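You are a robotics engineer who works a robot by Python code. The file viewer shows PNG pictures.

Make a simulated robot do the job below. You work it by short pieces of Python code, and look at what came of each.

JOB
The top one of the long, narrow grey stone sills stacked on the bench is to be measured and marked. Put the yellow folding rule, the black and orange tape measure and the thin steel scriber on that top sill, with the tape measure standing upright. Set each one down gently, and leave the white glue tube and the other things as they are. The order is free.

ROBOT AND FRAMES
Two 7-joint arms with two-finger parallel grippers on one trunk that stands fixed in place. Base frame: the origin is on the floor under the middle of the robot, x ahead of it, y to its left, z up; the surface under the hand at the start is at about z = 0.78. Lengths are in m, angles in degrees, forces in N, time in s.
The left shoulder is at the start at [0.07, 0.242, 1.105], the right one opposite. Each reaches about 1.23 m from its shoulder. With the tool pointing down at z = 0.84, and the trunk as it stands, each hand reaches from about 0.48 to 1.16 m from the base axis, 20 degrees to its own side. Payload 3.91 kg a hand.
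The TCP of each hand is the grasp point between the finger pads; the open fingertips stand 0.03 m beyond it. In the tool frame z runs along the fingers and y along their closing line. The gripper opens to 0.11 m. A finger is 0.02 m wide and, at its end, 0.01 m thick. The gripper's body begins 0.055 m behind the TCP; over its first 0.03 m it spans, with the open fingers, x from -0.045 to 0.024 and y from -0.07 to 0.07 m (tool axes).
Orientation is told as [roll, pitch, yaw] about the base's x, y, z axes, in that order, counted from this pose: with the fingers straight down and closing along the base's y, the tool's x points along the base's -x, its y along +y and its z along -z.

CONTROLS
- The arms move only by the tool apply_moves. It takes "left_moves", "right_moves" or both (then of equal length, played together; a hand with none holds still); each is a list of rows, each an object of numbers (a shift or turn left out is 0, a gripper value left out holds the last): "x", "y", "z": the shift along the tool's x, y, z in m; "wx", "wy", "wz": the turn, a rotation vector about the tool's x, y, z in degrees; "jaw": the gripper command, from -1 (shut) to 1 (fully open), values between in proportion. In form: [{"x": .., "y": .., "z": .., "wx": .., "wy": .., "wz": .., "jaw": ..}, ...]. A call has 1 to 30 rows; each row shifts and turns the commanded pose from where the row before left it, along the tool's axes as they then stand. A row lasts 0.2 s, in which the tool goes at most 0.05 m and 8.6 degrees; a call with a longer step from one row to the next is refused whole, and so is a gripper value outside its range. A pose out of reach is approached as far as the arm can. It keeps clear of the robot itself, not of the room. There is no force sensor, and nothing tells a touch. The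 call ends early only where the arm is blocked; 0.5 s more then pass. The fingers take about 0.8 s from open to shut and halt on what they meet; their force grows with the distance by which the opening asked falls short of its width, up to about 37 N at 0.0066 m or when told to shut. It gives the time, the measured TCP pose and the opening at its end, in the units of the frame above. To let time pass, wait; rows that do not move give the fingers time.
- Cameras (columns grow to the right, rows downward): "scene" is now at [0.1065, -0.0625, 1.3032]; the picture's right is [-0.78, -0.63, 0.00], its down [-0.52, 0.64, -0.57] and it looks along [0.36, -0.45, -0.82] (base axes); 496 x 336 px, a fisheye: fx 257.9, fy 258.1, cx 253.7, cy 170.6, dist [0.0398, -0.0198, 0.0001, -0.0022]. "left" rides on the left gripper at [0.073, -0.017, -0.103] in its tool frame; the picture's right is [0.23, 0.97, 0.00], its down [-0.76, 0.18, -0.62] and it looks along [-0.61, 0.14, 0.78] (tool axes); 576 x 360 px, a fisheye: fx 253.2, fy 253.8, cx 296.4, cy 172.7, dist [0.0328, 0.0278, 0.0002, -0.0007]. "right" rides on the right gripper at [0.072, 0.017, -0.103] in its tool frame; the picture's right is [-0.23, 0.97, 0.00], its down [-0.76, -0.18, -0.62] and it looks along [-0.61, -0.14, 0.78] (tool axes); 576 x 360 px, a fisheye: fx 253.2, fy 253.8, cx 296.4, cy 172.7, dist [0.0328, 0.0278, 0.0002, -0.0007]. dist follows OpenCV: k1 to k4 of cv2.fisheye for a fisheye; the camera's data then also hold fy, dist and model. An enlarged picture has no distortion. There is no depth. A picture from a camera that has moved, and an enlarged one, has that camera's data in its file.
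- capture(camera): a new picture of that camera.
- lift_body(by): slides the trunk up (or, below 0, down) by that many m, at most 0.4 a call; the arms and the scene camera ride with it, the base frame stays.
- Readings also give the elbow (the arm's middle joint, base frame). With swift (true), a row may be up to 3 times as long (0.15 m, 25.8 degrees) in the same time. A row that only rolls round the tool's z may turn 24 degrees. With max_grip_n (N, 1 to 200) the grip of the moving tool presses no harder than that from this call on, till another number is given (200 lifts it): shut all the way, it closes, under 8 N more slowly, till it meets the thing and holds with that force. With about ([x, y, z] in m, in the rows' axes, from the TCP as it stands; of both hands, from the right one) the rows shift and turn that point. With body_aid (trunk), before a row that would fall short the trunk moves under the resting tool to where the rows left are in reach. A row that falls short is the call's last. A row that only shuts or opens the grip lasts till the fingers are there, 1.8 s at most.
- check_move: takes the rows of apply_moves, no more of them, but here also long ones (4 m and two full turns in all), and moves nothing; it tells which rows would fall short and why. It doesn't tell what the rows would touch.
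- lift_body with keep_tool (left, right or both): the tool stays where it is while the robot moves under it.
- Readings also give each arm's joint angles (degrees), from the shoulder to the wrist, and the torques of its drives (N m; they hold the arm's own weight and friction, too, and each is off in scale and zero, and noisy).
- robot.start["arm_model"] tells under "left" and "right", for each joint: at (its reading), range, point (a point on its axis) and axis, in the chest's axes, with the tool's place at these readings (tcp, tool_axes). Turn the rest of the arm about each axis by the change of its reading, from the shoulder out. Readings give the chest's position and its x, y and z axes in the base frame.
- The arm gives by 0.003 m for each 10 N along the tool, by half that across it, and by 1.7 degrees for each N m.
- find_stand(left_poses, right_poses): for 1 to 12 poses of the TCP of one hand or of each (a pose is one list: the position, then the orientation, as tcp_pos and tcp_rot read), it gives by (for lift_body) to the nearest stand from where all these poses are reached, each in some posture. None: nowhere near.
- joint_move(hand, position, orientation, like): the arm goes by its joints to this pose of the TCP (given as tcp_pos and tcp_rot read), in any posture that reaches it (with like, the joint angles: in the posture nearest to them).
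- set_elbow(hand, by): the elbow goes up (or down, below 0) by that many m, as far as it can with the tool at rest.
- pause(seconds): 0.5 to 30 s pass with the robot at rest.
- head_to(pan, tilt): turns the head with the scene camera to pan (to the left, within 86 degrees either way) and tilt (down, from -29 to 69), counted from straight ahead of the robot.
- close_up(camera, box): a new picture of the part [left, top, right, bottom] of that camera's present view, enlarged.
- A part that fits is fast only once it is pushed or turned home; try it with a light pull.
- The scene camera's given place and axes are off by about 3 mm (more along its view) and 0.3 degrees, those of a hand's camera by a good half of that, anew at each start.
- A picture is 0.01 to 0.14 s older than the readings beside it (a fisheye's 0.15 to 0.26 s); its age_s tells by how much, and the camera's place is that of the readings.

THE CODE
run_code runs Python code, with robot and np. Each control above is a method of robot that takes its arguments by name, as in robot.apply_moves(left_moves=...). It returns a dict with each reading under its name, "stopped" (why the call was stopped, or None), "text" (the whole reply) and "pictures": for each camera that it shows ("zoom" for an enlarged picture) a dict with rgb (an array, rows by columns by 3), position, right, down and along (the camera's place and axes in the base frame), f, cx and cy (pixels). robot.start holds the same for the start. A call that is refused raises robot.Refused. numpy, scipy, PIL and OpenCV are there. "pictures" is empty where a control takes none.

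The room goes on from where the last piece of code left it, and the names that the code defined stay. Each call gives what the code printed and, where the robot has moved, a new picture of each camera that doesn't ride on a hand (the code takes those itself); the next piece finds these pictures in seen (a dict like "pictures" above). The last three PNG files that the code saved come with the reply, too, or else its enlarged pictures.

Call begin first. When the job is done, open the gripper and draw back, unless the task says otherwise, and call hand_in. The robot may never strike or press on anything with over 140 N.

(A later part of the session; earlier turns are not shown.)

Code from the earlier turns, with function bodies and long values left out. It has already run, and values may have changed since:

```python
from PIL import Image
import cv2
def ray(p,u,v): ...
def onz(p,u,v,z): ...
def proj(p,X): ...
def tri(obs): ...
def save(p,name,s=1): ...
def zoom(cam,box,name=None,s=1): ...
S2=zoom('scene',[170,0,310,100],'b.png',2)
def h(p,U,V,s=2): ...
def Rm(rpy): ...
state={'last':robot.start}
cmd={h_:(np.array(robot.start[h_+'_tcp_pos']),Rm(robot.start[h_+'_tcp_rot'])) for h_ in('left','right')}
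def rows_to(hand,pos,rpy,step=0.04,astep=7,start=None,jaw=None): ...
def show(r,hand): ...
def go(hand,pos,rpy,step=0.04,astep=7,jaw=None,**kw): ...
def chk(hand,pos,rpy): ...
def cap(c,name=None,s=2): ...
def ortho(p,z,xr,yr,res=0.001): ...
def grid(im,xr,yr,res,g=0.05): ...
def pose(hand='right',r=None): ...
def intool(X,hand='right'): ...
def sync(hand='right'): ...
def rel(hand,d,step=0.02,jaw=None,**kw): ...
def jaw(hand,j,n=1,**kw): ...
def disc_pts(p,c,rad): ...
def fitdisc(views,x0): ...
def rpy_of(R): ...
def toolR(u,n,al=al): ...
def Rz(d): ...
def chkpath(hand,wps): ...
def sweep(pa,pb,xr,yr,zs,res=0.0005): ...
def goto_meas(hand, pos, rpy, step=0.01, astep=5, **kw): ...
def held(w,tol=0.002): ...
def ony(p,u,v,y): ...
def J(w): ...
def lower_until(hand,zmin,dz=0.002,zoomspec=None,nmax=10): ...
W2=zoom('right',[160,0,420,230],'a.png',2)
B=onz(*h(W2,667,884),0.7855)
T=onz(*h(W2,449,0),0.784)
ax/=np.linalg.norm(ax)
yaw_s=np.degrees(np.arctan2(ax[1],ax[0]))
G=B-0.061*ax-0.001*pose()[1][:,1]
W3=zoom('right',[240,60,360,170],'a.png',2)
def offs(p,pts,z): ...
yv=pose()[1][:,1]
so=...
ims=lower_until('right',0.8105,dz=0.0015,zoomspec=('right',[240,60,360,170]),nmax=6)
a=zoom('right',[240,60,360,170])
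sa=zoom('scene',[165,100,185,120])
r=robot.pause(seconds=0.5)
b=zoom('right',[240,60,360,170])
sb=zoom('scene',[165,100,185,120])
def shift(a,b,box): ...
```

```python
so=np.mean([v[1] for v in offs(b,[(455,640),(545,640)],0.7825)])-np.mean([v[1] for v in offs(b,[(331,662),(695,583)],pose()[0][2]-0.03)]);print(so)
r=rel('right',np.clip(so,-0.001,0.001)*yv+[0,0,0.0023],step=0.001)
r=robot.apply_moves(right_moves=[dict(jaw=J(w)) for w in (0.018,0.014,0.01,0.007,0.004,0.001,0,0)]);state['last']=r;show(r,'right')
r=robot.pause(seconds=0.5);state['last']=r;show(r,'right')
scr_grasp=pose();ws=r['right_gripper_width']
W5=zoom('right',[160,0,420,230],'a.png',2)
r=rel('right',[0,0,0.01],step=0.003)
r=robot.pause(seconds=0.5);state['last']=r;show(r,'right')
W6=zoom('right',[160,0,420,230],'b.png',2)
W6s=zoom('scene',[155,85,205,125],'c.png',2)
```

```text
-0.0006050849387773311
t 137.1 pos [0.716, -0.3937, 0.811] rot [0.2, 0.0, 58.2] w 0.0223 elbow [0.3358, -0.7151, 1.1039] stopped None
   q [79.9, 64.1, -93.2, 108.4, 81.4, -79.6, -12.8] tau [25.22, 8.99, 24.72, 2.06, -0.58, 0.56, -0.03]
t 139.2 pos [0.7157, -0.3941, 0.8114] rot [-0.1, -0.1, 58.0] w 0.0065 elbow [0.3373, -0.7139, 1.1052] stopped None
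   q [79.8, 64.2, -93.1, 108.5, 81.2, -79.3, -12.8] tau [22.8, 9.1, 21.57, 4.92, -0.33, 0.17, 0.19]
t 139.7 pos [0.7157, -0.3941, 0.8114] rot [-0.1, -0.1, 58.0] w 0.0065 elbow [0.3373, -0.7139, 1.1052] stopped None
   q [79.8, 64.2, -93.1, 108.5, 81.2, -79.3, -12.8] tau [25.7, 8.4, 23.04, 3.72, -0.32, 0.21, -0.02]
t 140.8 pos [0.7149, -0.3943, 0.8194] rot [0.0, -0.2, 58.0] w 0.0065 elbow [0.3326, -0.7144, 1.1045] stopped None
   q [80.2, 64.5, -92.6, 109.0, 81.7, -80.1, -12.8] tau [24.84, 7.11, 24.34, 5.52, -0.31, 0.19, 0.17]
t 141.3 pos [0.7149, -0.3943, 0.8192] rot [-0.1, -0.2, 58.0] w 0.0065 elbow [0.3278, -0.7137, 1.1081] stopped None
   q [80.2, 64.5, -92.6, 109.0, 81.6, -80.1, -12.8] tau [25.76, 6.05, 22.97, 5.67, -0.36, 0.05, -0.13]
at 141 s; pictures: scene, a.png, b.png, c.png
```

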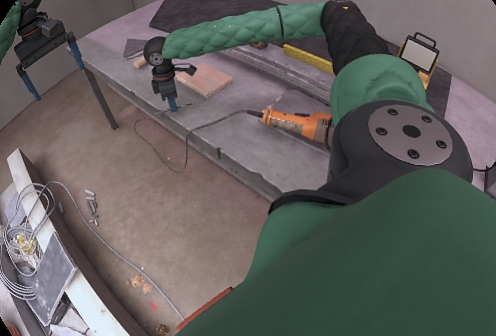

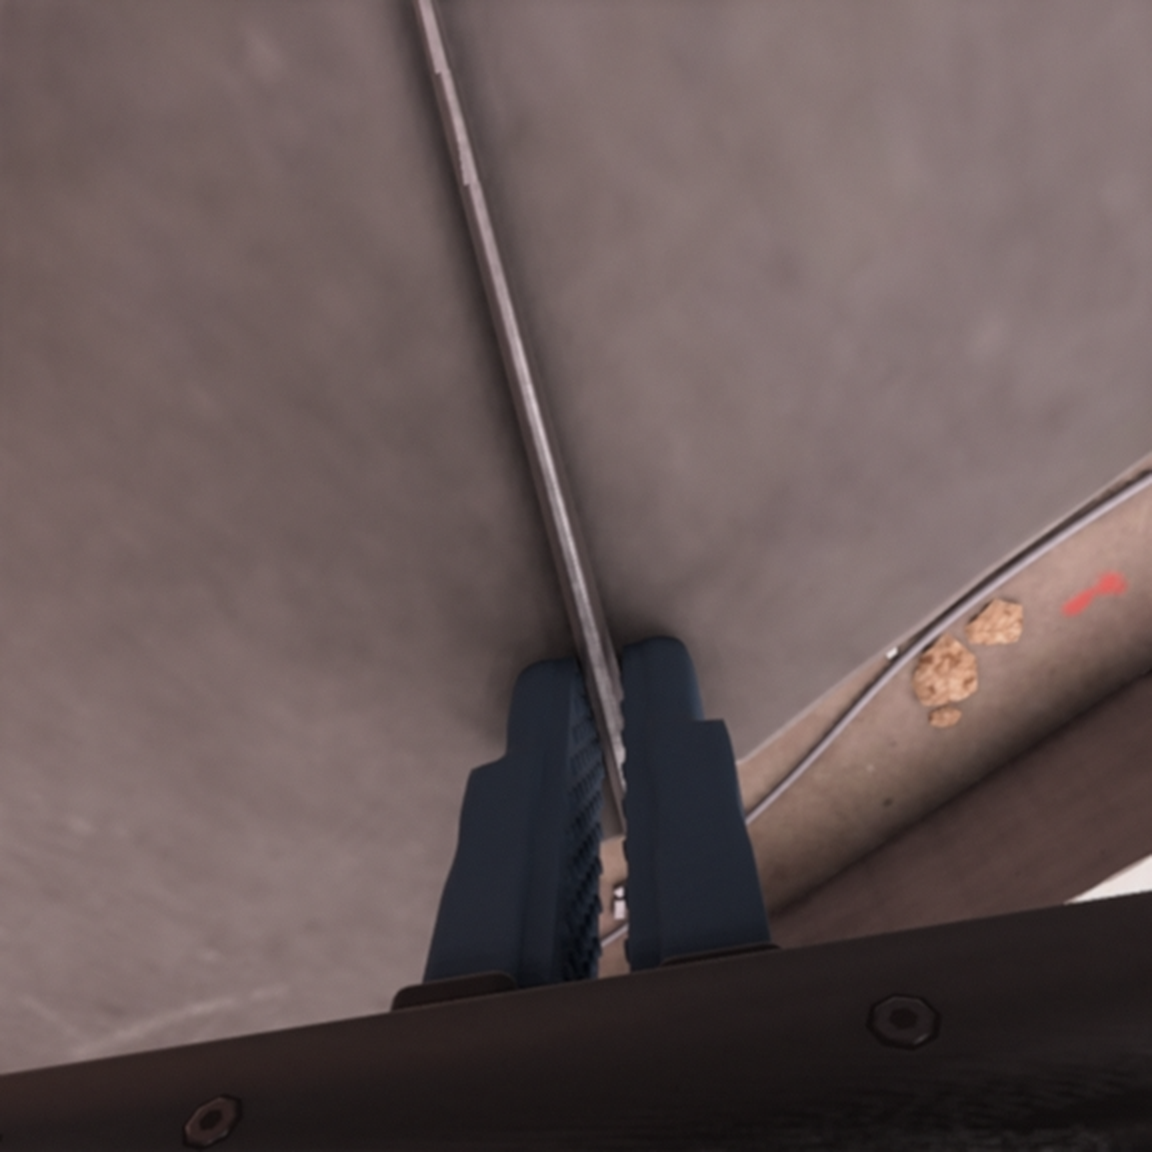

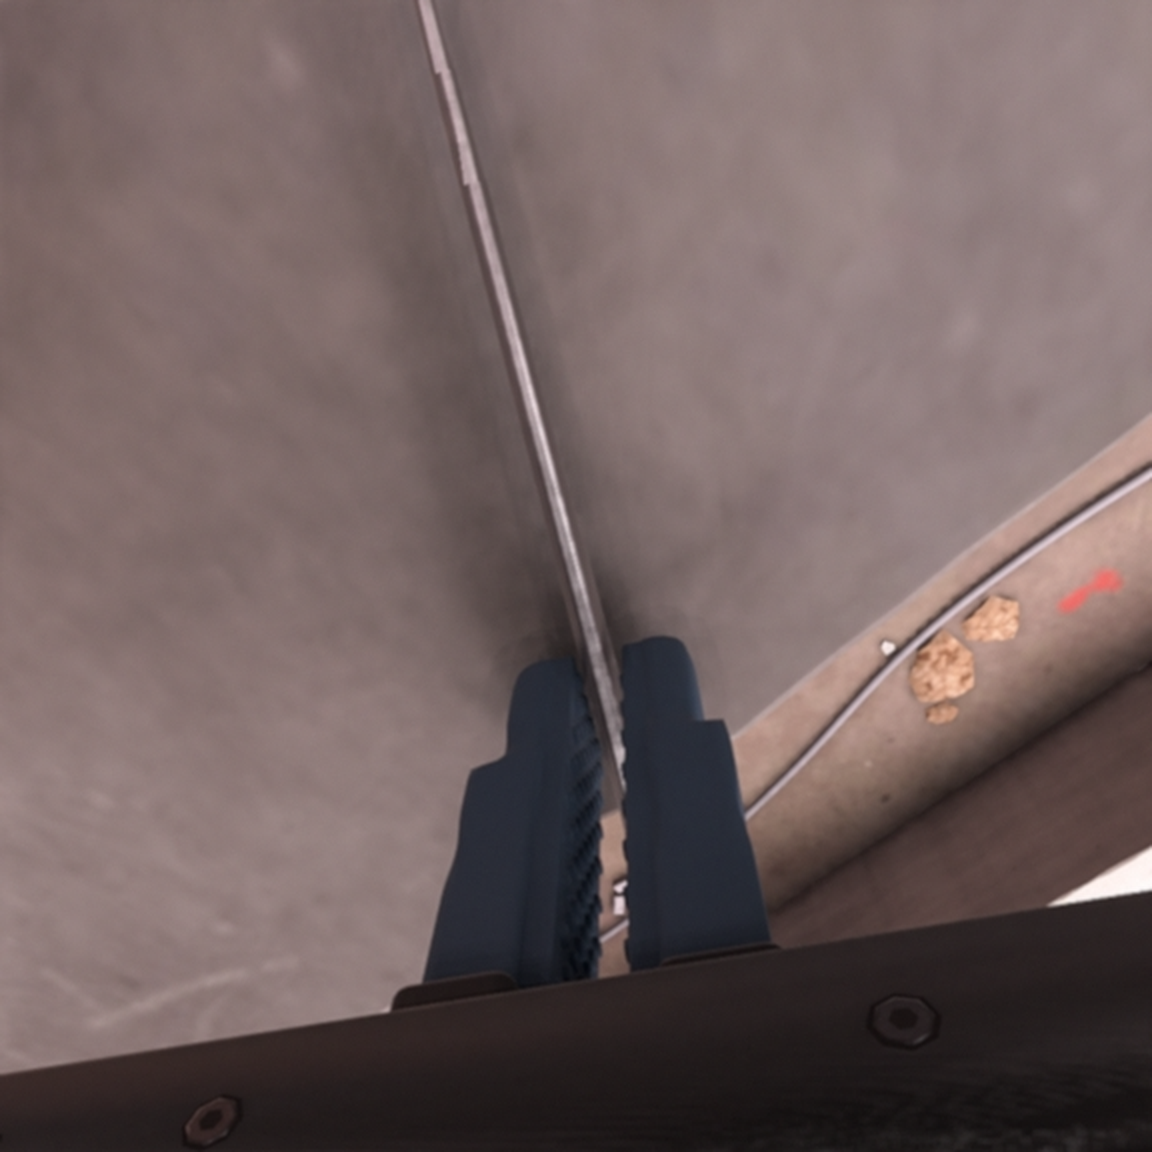

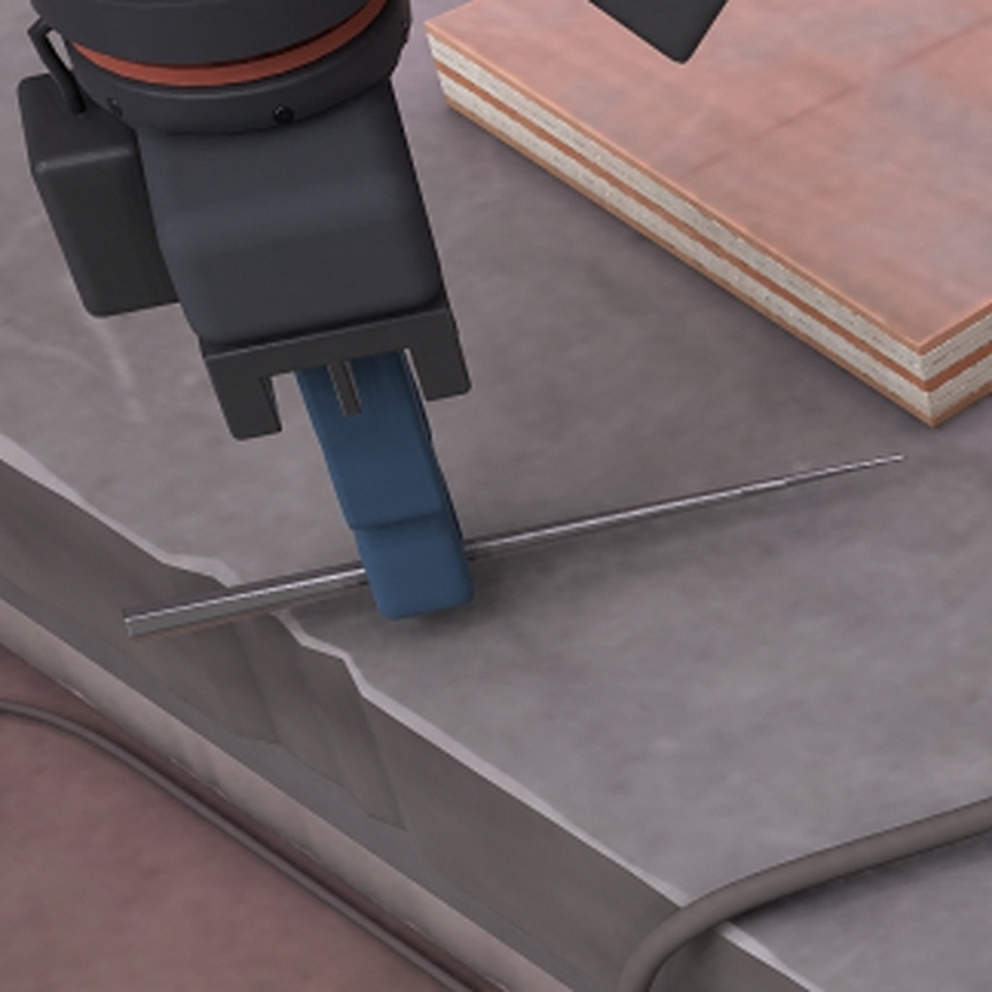

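```python
r=go('right',[0.70,-0.425,0.84],[0,0,58],step=0.008);held(ws,0.001)
r=go('right',[0.66,-0.53,0.86],[0,0,40],step=0.012,astep=3);held(ws,0.001)
r=go('right',[0.58,-0.66,0.90],[0,0,0],step=0.012,astep=3);held(ws,0.001)
r=go('right',[0.54,-0.70,0.918],[0,0,0],step=0.012,astep=3);held(ws,0.001)
r=goto_meas('right',[0.525,-0.778,0.915],[0,0,0],step=0.01);held(ws,0.001)
r=robot.pause(seconds=0.5);state['last']=r;show(r,'right')
W7=zoom('right',[160,0,420,230],'a.png',2)
W7s=zoom('scene',[250,25,350,100],'b.png',2)
```

```text
t 143.0 pos [0.6986, -0.4233, 0.8455] rot [-0.1, -0.2, 58.0] w 0.0065 elbow [0.3025, -0.7289, 1.1191] stopped None
   q [81.1, 68.1, -91.7, 110.7, 82.8, -81.3, -14.9] tau [24.54, 6.99, 23.0, 2.26, -0.22, 0.11, -0.09]
t 145.5 pos [0.661, -0.5301, 0.8626] rot [0.0, -0.2, 39.9] w 0.0065 elbow [0.2177, -0.766, 1.1314] stopped None
   q [79.8, 78.1, -89.0, 110.8, 84.4, -81.9, -6.9] tau [20.88, 6.69, 23.9, 3.3, -0.32, 0.15, -0.13]
t 148.8 pos [0.5799, -0.6594, 0.9029] rot [0.2, -0.1, -0.2] w 0.0065 elbow [0.0911, -0.7836, 1.1587] stopped None
   q [78.6, 91.8, -85.0, 111.0, 87.8, -83.4, 19.4] tau [11.52, 11.2, 24.73, 2.05, -0.5, 0.29, -0.02]
t 150.2 pos [0.5386, -0.6994, 0.9225] rot [0.2, -0.1, -0.2] w 0.0065 elbow [0.0386, -0.7844, 1.161] stopped None
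   q [79.2, 97.2, -84.0, 111.7, 89.3, -84.6, 14.7] tau [8.98, 9.68, 24.78, 1.99, -0.16, 0.19, -0.01]
t 152.5 pos [0.5264, -0.7773, 0.9147] rot [0.2, -0.1, -0.1] w 0.0065 elbow [0.021, -0.7811, 1.166] stopped None
   q [78.7, 99.4, -84.5, 104.7, 90.2, -83.7, 5.5] tau [7.94, 12.31, 24.99, 0.95, -0.29, -0.04, 0.05]
t 153.0 pos [0.5264, -0.7772, 0.9146] rot [0.2, -0.1, -0.1] w 0.0065 elbow [0.021, -0.7811, 1.166] stopped None
   q [78.7, 99.4, -84.5, 104.8, 90.2, -83.7, 5.5] tau [8.15, 11.6, 24.72, 1.44, -0.16, 0.19, 0.07]
at 153 s; pictures: scene, a.png, b.png
```

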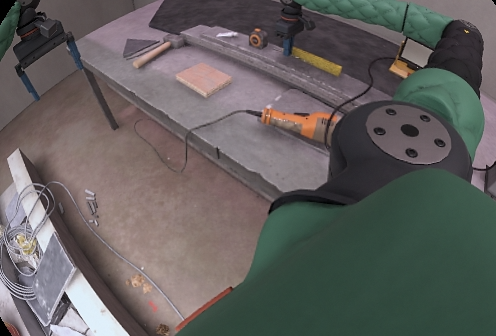

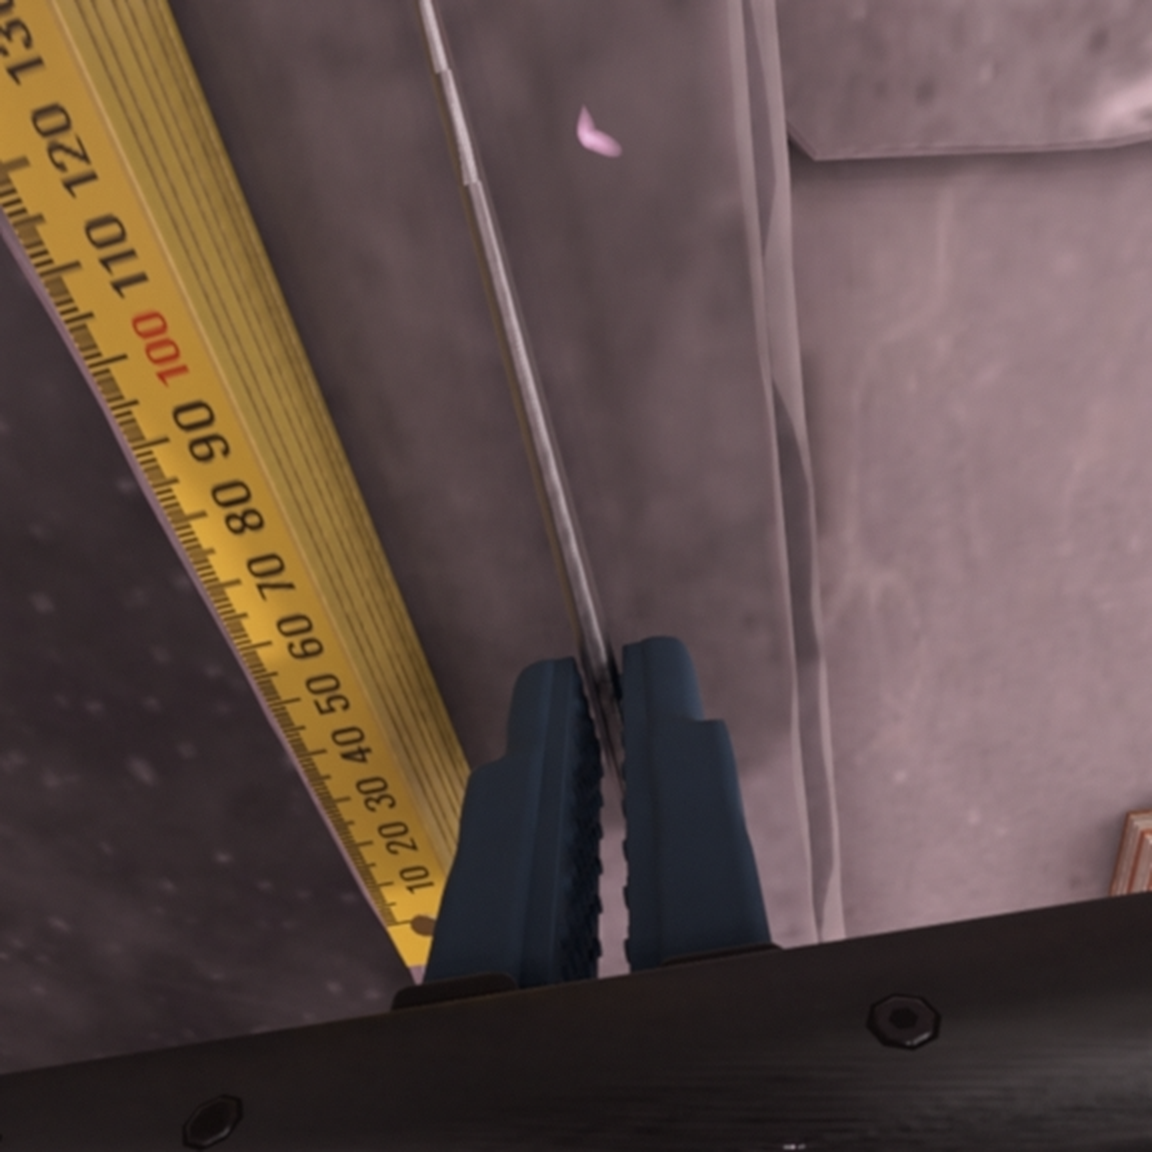

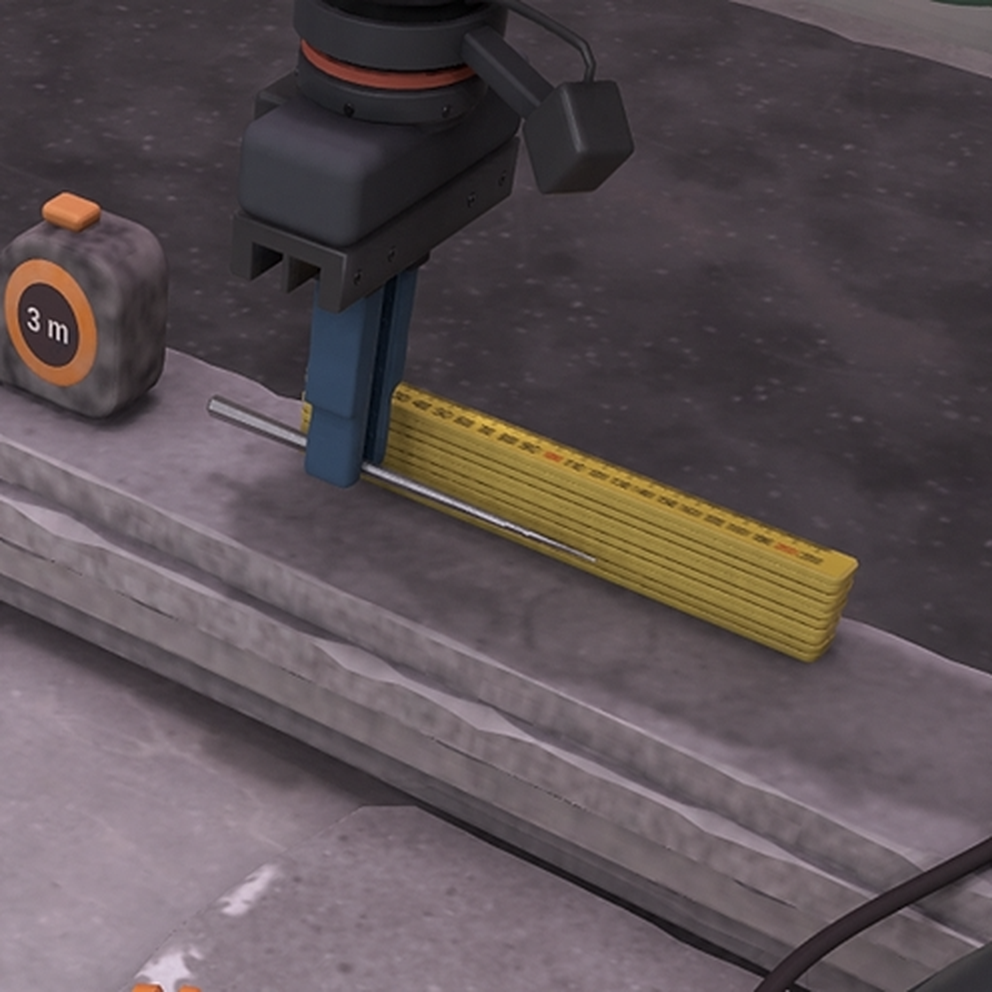

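```python
r=goto_meas('right',[0.525,-0.7785,0.897],[0,0,0],step=0.005);held(ws,0.001)
ims=lower_until('right',0.8885,dz=0.0013,zoomspec=('scene',[270,45,320,85]),nmax=8)
save(ims[-1],'a.png',2)
W8=zoom('right',[160,0,420,230],'b.png',2)
```

```text
t 154.1 pos [0.525, -0.7781, 0.8969] rot [0.2, 0.0, -0.1] w 0.0065 elbow [0.0239, -0.7836, 1.1636] stopped None
   q [77.6, 99.3, -85.4, 104.5, 89.9, -81.6, 5.4] tau [8.89, 13.75, 25.78, 2.36, -0.35, 0.4, 0.22]
t 154.7 pos [0.5242, -0.7788, 0.8952] rot [0.2, 0.0, -0.1] w 0.0065 elbow [0.0239, -0.7836, 1.1636] stopped None
   q [77.5, 99.3, -85.5, 104.5, 89.9, -81.5, 5.3] tau [6.44, 13.02, 23.99, -0.14, -0.26, 0.31, 0.11]
   lag -0.0004
t 155.3 pos [0.5237, -0.7801, 0.8941] rot [0.2, 0.0, -0.1] w 0.0065 elbow [0.0239, -0.7836, 1.1636] stopped None
   q [77.4, 99.3, -85.5, 104.4, 89.8, -81.4, 5.3] tau [9.15, 13.21, 24.9, 1.77, -0.38, 0.43, -0.08]
   lag -0.0002
t 156.0 pos [0.5254, -0.7795, 0.893] rot [0.2, 0.0, -0.1] w 0.0065 elbow [0.021, -0.781, 1.1655] stopped None
   q [77.4, 99.2, -85.6, 104.3, 89.8, -81.2, 5.3] tau [10.06, 13.65, 24.81, 0.42, -0.27, 0.17, -0.06]
   lag -0.0000
t 156.6 pos [0.5251, -0.7794, 0.8915] rot [0.2, 0.0, -0.1] w 0.0065 elbow [0.021, -0.781, 1.1655] stopped None
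   q [77.3, 99.2, -85.7, 104.4, 89.8, -81.1, 5.3] tau [6.9, 14.01, 23.93, 1.25, -0.51, 0.36, 0.12]
   lag -0.0002
t 157.2 pos [0.5248, -0.7788, 0.891] rot [0.2, -0.1, -0.1] w 0.0065 elbow [0.021, -0.781, 1.1655] stopped None
   q [77.2, 99.2, -85.7, 104.4, 89.8, -80.9, 5.3] tau [8.31, 15.89, 24.14, 0.34, -0.42, 0.35, -0.1]
   lag 0.0006
t 157.9 pos [0.5251, -0.7795, 0.89] rot [0.2, -0.2, -0.2] w 0.0065 elbow [0.0202, -0.7832, 1.1622] stopped None
   q [77.1, 99.3, -85.7, 104.5, 89.7, -80.6, 5.3] tau [7.47, 12.35, 21.65, 2.21, -0.37, 0.34, 0.1]
   lag 0.0009
t 158.5 pos [0.5251, -0.7795, 0.89] rot [0.2, -0.2, -0.2] w 0.0065 elbow [0.0202, -0.7832, 1.1622] stopped None
   q [77.1, 99.2, -85.7, 104.3, 89.8, -80.6, 5.3] tau [7.1, 11.55, 18.71, -0.02, -0.57, 0.78, -0.1]
   lag 0.0022
t 159.1 pos [0.5253, -0.7794, 0.8899] rot [0.1, -0.2, -0.2] w 0.0065 elbow [0.0221, -0.7808, 1.1643] stopped None
   q [77.0, 99.2, -85.7, 104.3, 89.7, -80.6, 5.3] tau [4.35, 8.95, 17.82, 4.13, 0.96, 0.73, 0.2]
   lag 0.0034
at 159 s; pictures: scene, a.png, b.png
```

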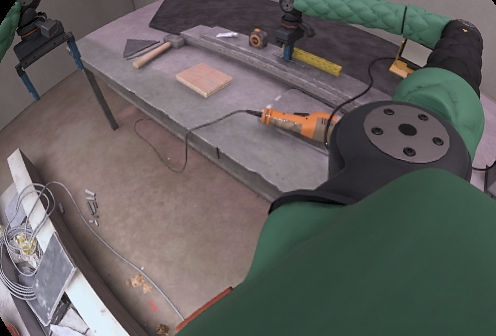

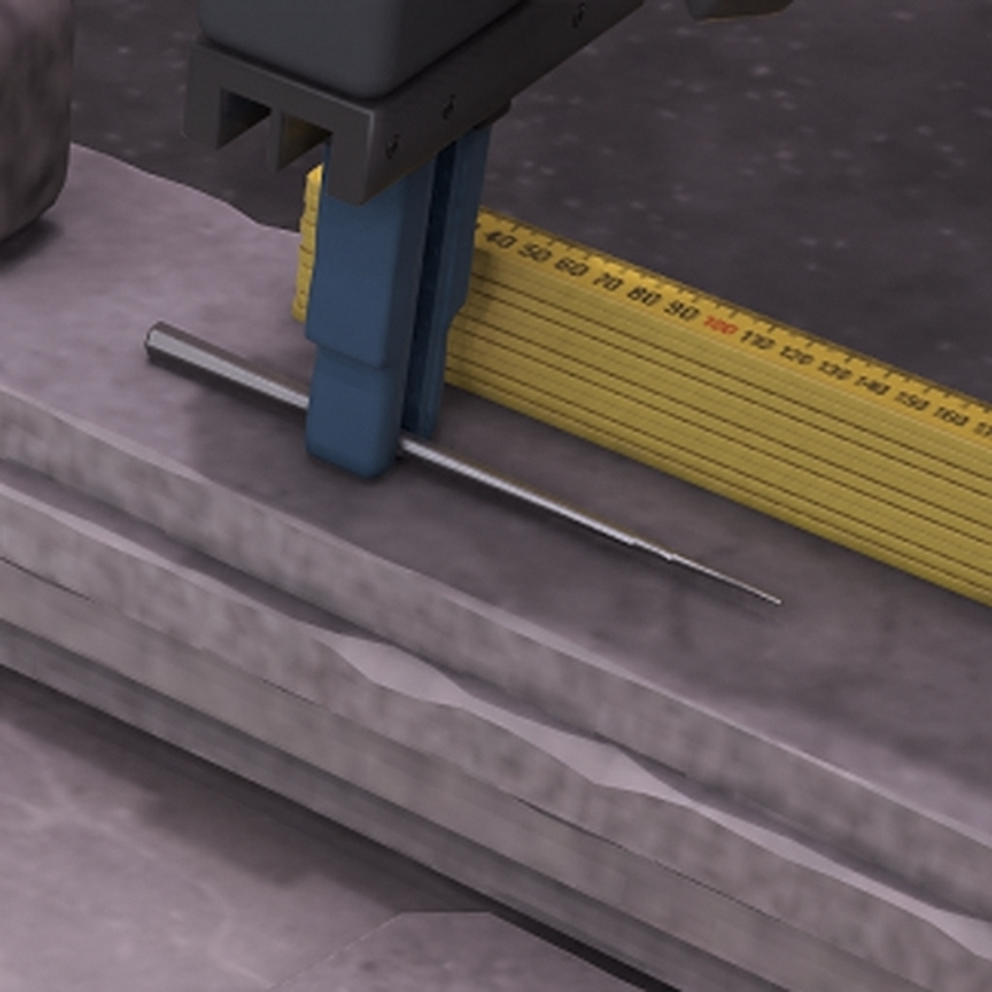

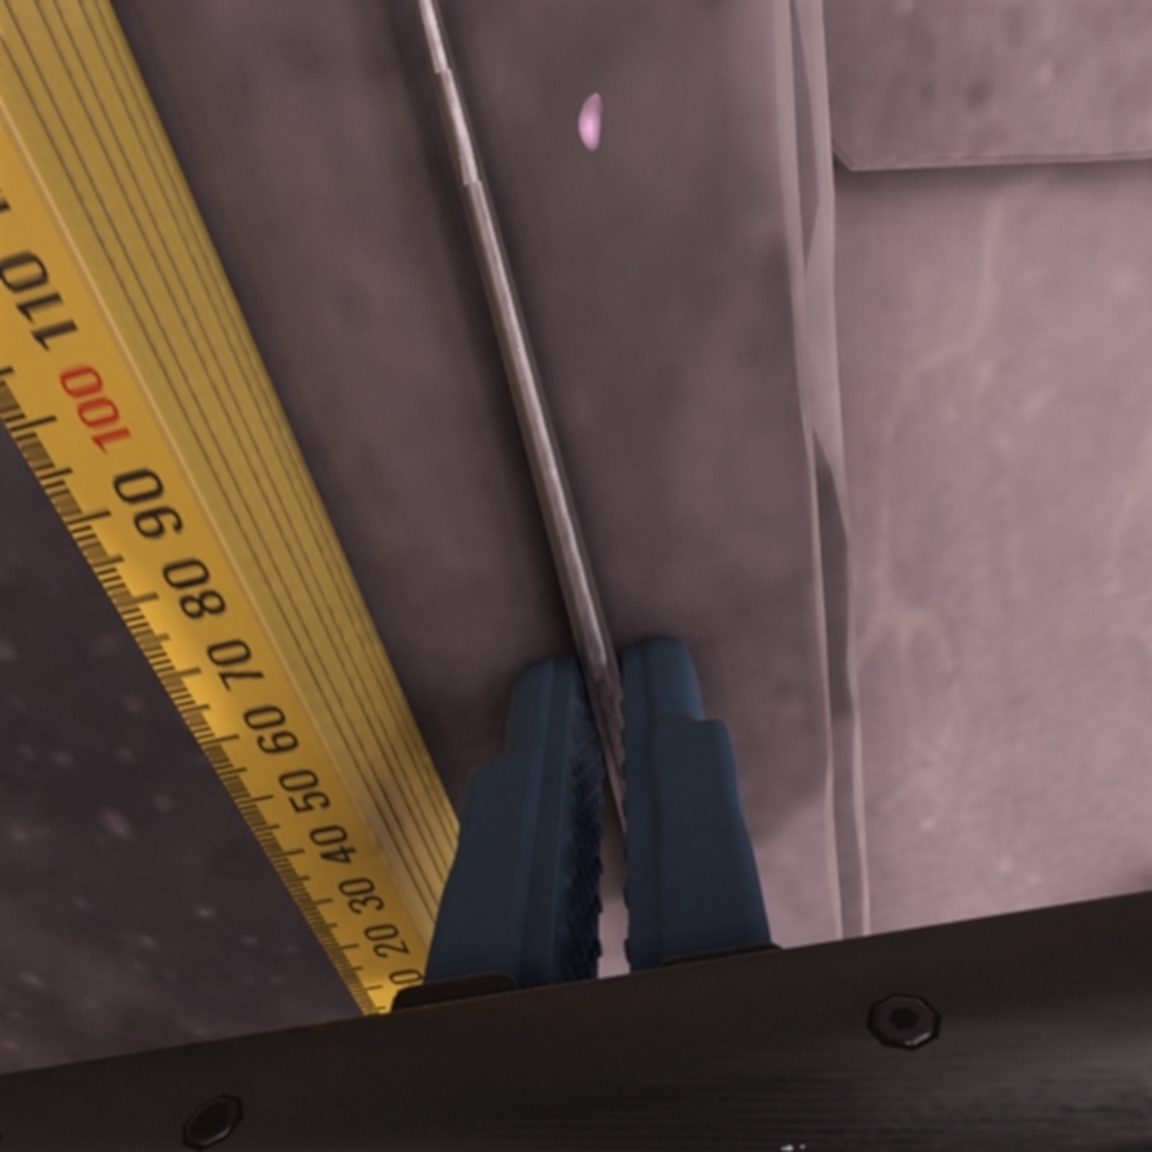

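```python
r=rel('right',[0,0,0.003],step=0.001)
r=robot.apply_moves(right_moves=[dict(jaw=J(w)) for w in (0.0035,0.007,0.0105,0.014,0.0175)]);state['last']=r;show(r,'right')
r=robot.pause(seconds=1.0);state['last']=r;show(r,'right')
W9=zoom('right',[160,0,420,230],'a.png',2)
```

```text
t 160.2 pos [0.525, -0.779, 0.8901] rot [0.2, -0.2, -0.2] w 0.0065 elbow [0.0188, -0.7805, 1.1657] stopped None
   q [77.0, 99.3, -85.6, 104.6, 89.7, -80.7, 5.4] tau [6.62, 11.64, 22.61, 2.06, -0.25, 0.02, 0.07]
t 161.8 pos [0.5249, -0.7785, 0.8889] rot [0.2, -0.1, -0.2] w 0.0173 elbow [0.0188, -0.7805, 1.1657] stopped None
   q [76.9, 99.3, -85.5, 104.6, 89.8, -80.8, 5.5] tau [8.16, 13.95, 25.54, 0.53, -0.21, 0.2, -0.1]
t 162.8 pos [0.525, -0.7785, 0.8888] rot [0.2, -0.1, -0.2] w 0.0173 elbow [0.0188, -0.7805, 1.1657] stopped None
   q [76.9, 99.3, -85.5, 104.6, 89.8, -80.8, 5.5] tau [10.19, 14.34, 24.78, 1.98, -0.14, 0.22, -0.06]
at 163 s; pictures: scene, a.png
```

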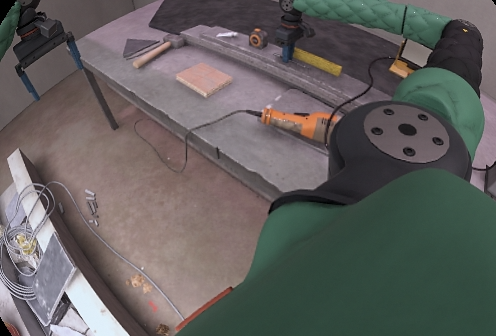

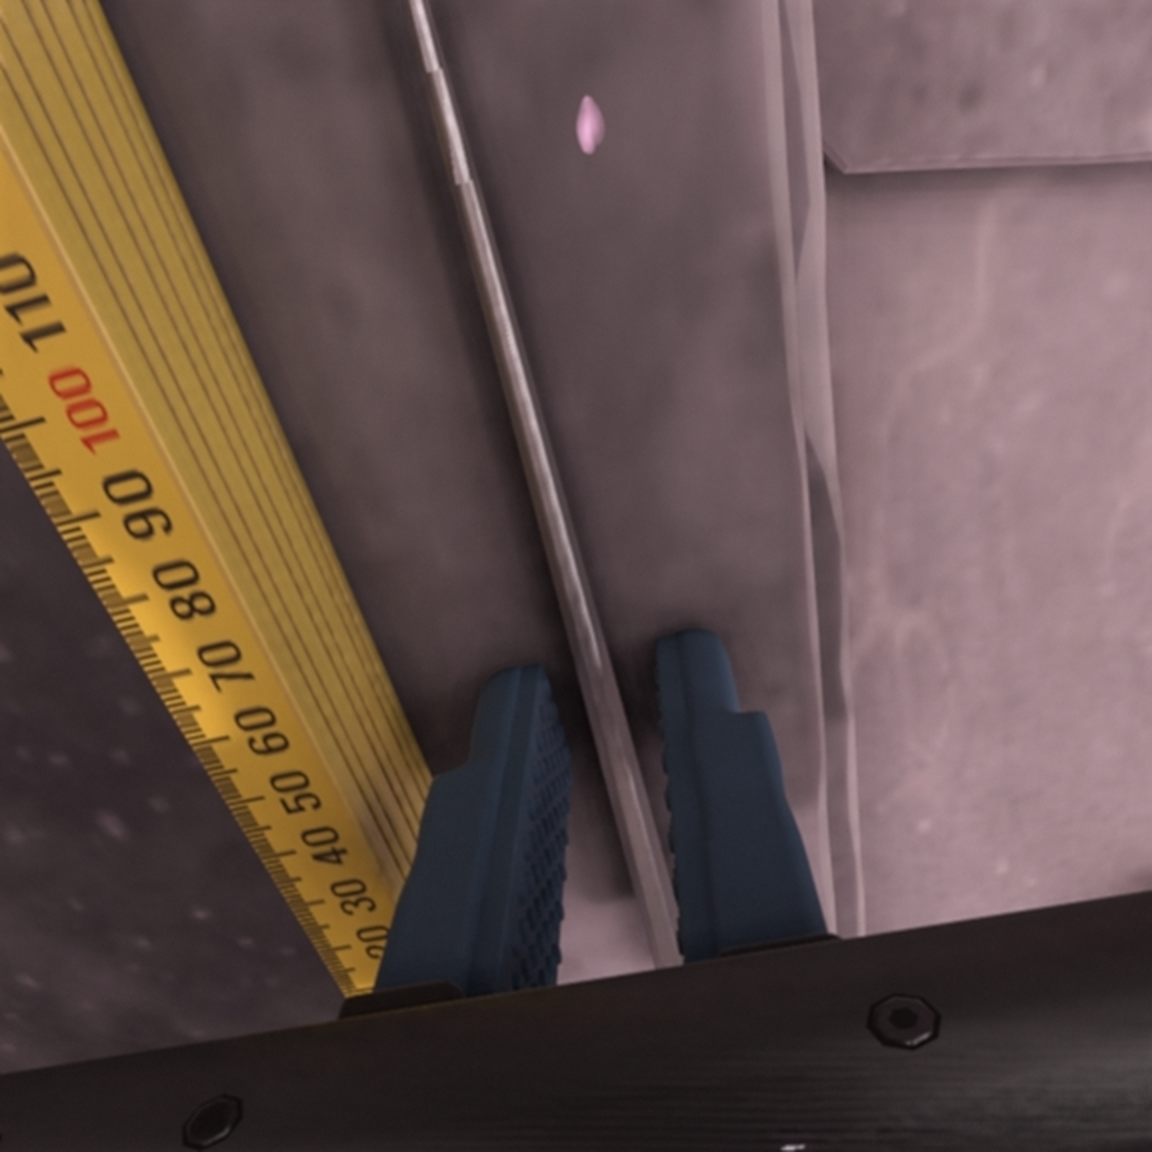

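```python
r=rel('right',[0,0,0.02],step=0.005)
r=rel('right',[0,0,0.08],step=0.02)
r=go('right',[0.50,-0.79,1.10],[0,0,0],step=0.025,jaw=1)
r=robot.pause(seconds=2);state['last']=r;show(r,'right')
F1=zoom('right',[180,0,420,220],'a.png',2)
r=go('right',[0.60,-0.60,1.16],[0,0,0],step=0.03)
r=robot.pause(seconds=3);state['last']=r;show(r,'right')
F2=zoom('scene',[200,10,370,120],'b.png',2)
F3=zoom('scene',[100,10,400,200],'c.png',2)
print('glue corner now',onz(*h(F2,0,0),0.865))
```

```text
t 164.0 pos [0.5258, -0.7775, 0.9102] rot [0.2, -0.1, -0.2] w 0.0173 elbow [0.0197, -0.7825, 1.1665] stopped None
   q [77.4, 99.5, -83.8, 104.6, 90.3, -82.9, 5.3] tau [8.41, 11.51, 24.02, -0.56, -0.25, 0.22, 0.16]
t 165.3 pos [0.5227, -0.7786, 0.9912] rot [0.2, -0.2, -0.2] w 0.0173 elbow [0.0115, -0.7804, 1.1757] stopped None
   q [79.7, 100.2, -78.0, 105.0, 92.1, -90.8, 5.1] tau [7.06, 10.83, 24.1, -0.76, -0.32, 0.2, -0.13]
t 166.8 pos [0.4997, -0.7876, 1.1065] rot [0.2, -0.2, -0.1] w 0.1099 elbow [0.0067, -0.7785, 1.175] stopped None
   q [83.1, 100.7, -68.0, 104.0, 94.9, -103.7, 4.2] tau [5.87, 7.2, 22.71, -1.56, -0.26, 0.31, -0.16]
t 168.8 pos [0.4998, -0.7878, 1.1061] rot [0.2, -0.1, -0.1] w 0.1099 elbow [0.0067, -0.7785, 1.175] stopped None
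   q [83.0, 100.7, -68.0, 104.0, 94.9, -103.7, 4.2] tau [7.12, 8.3, 23.38, 0.76, -0.32, 0.35, -0.01]
t 170.8 pos [0.6004, -0.5995, 1.1672] rot [0.1, -0.1, -0.1] w 0.1099 elbow [0.1634, -0.7783, 1.1709] stopped None
   q [84.3, 83.5, -60.4, 110.0, 97.5, -112.1, 27.8] tau [15.4, 6.42, 22.16, 1.0, -0.14, 0.49, -0.05]
t 173.8 pos [0.6001, -0.5998, 1.1672] rot [0.2, -0.2, -0.1] w 0.1099 elbow [0.1634, -0.7783, 1.1709] stopped None
   q [84.3, 83.5, -60.4, 110.0, 97.5, -112.0, 27.8] tau [16.61, 4.44, 23.17, -0.8, -0.17, 0.12, 0.23]
glue corner now [ 1.6614 -1.3992  0.865 ]
at 174 s; pictures: scene, a.png, b.png, c.png
```

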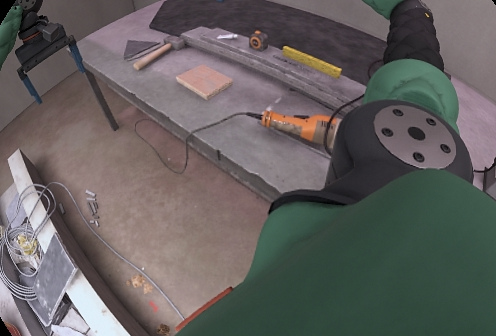

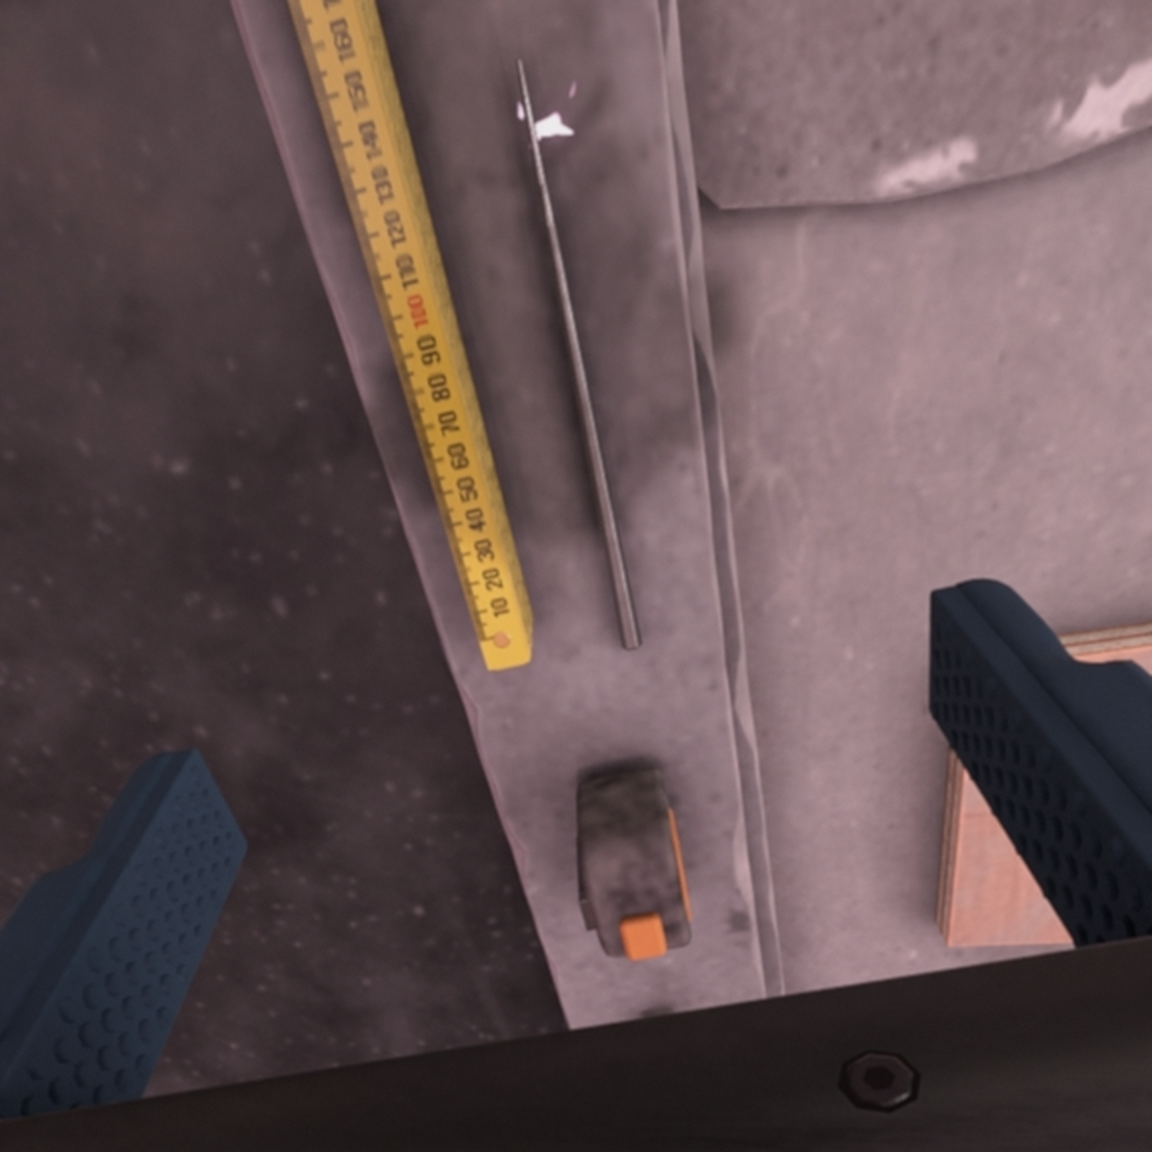

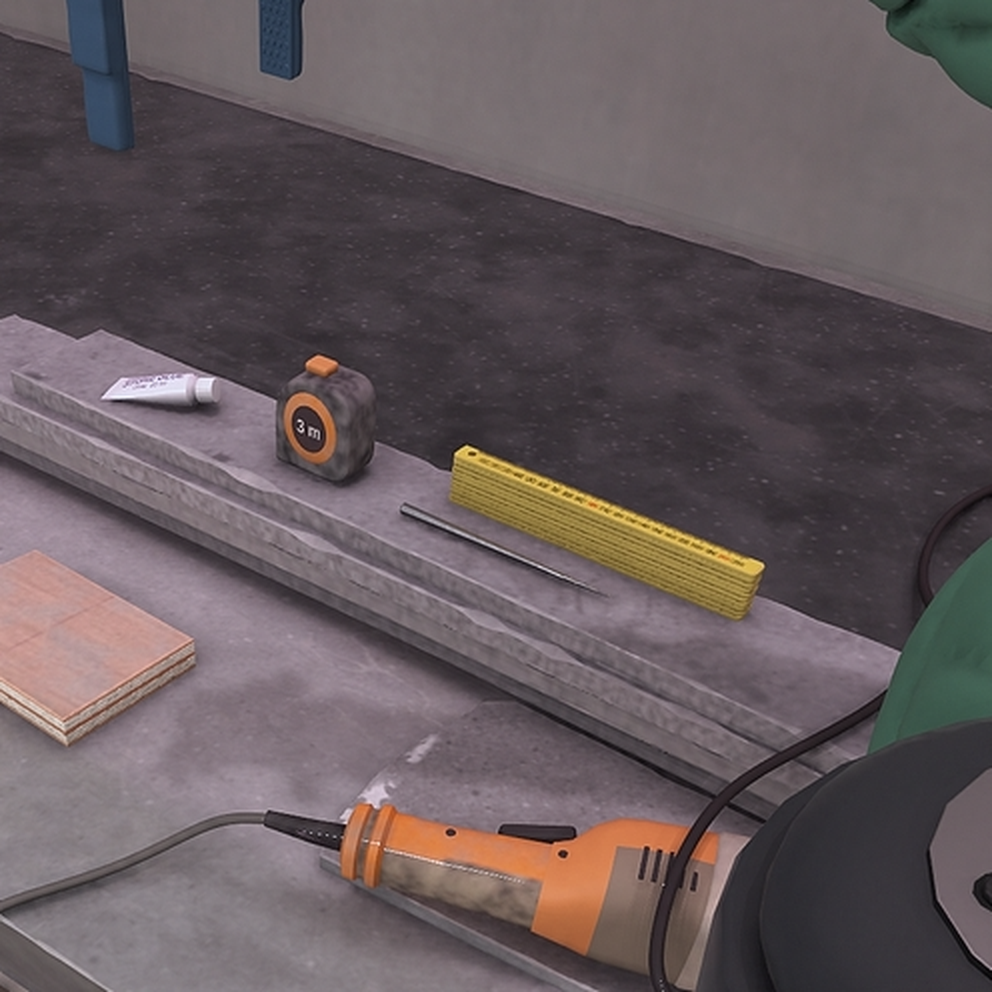

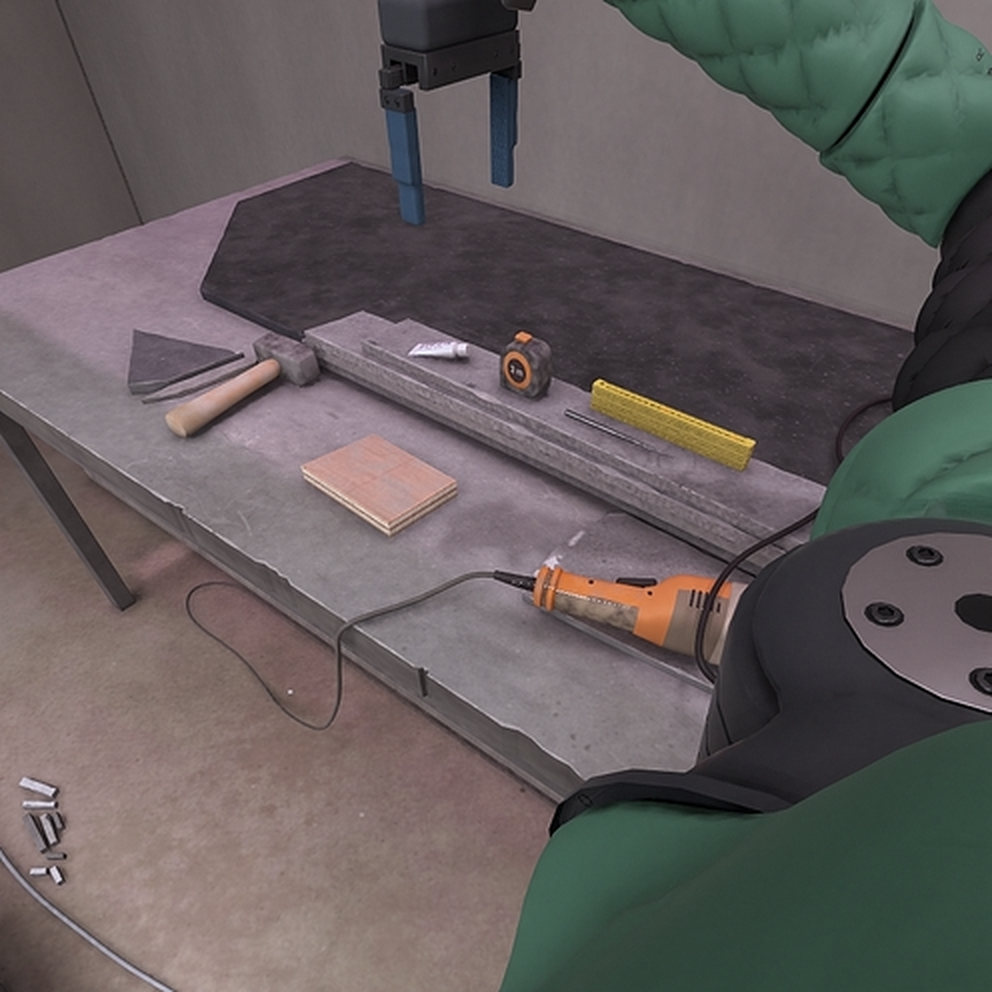

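```python
print('glue tail',onz(*h(S2,345,371),0.865),onz(*h(F2,101,399),0.865))
print('glue cap',onz(*h(S2,484,357),0.878),onz(*h(F2,209,390),0.878))
print('plywood',onz(*h(S2,297,773),0.806),onz(*h(F2,62,722),0.806))
print('polisher',onz(*h(S2,555,884),0.835),onz(*h(F2,267,818),0.835))
```

```text
glue tail [ 0.8671 -0.7596  0.865 ] [ 0.8678 -0.7594  0.865 ]
glue cap [ 0.7925 -0.8053  0.878 ] [ 0.7927 -0.8042  0.878 ]
plywood [ 0.6686 -0.5089  0.806 ] [ 0.6709 -0.5072  0.806 ]
polisher [ 0.4825 -0.4992  0.835 ] [ 0.481  -0.4983  0.835 ]
at 174 s; pictures: none, as the robot has not moved
```

Request:
hand_in()

```text
Handed in.
```

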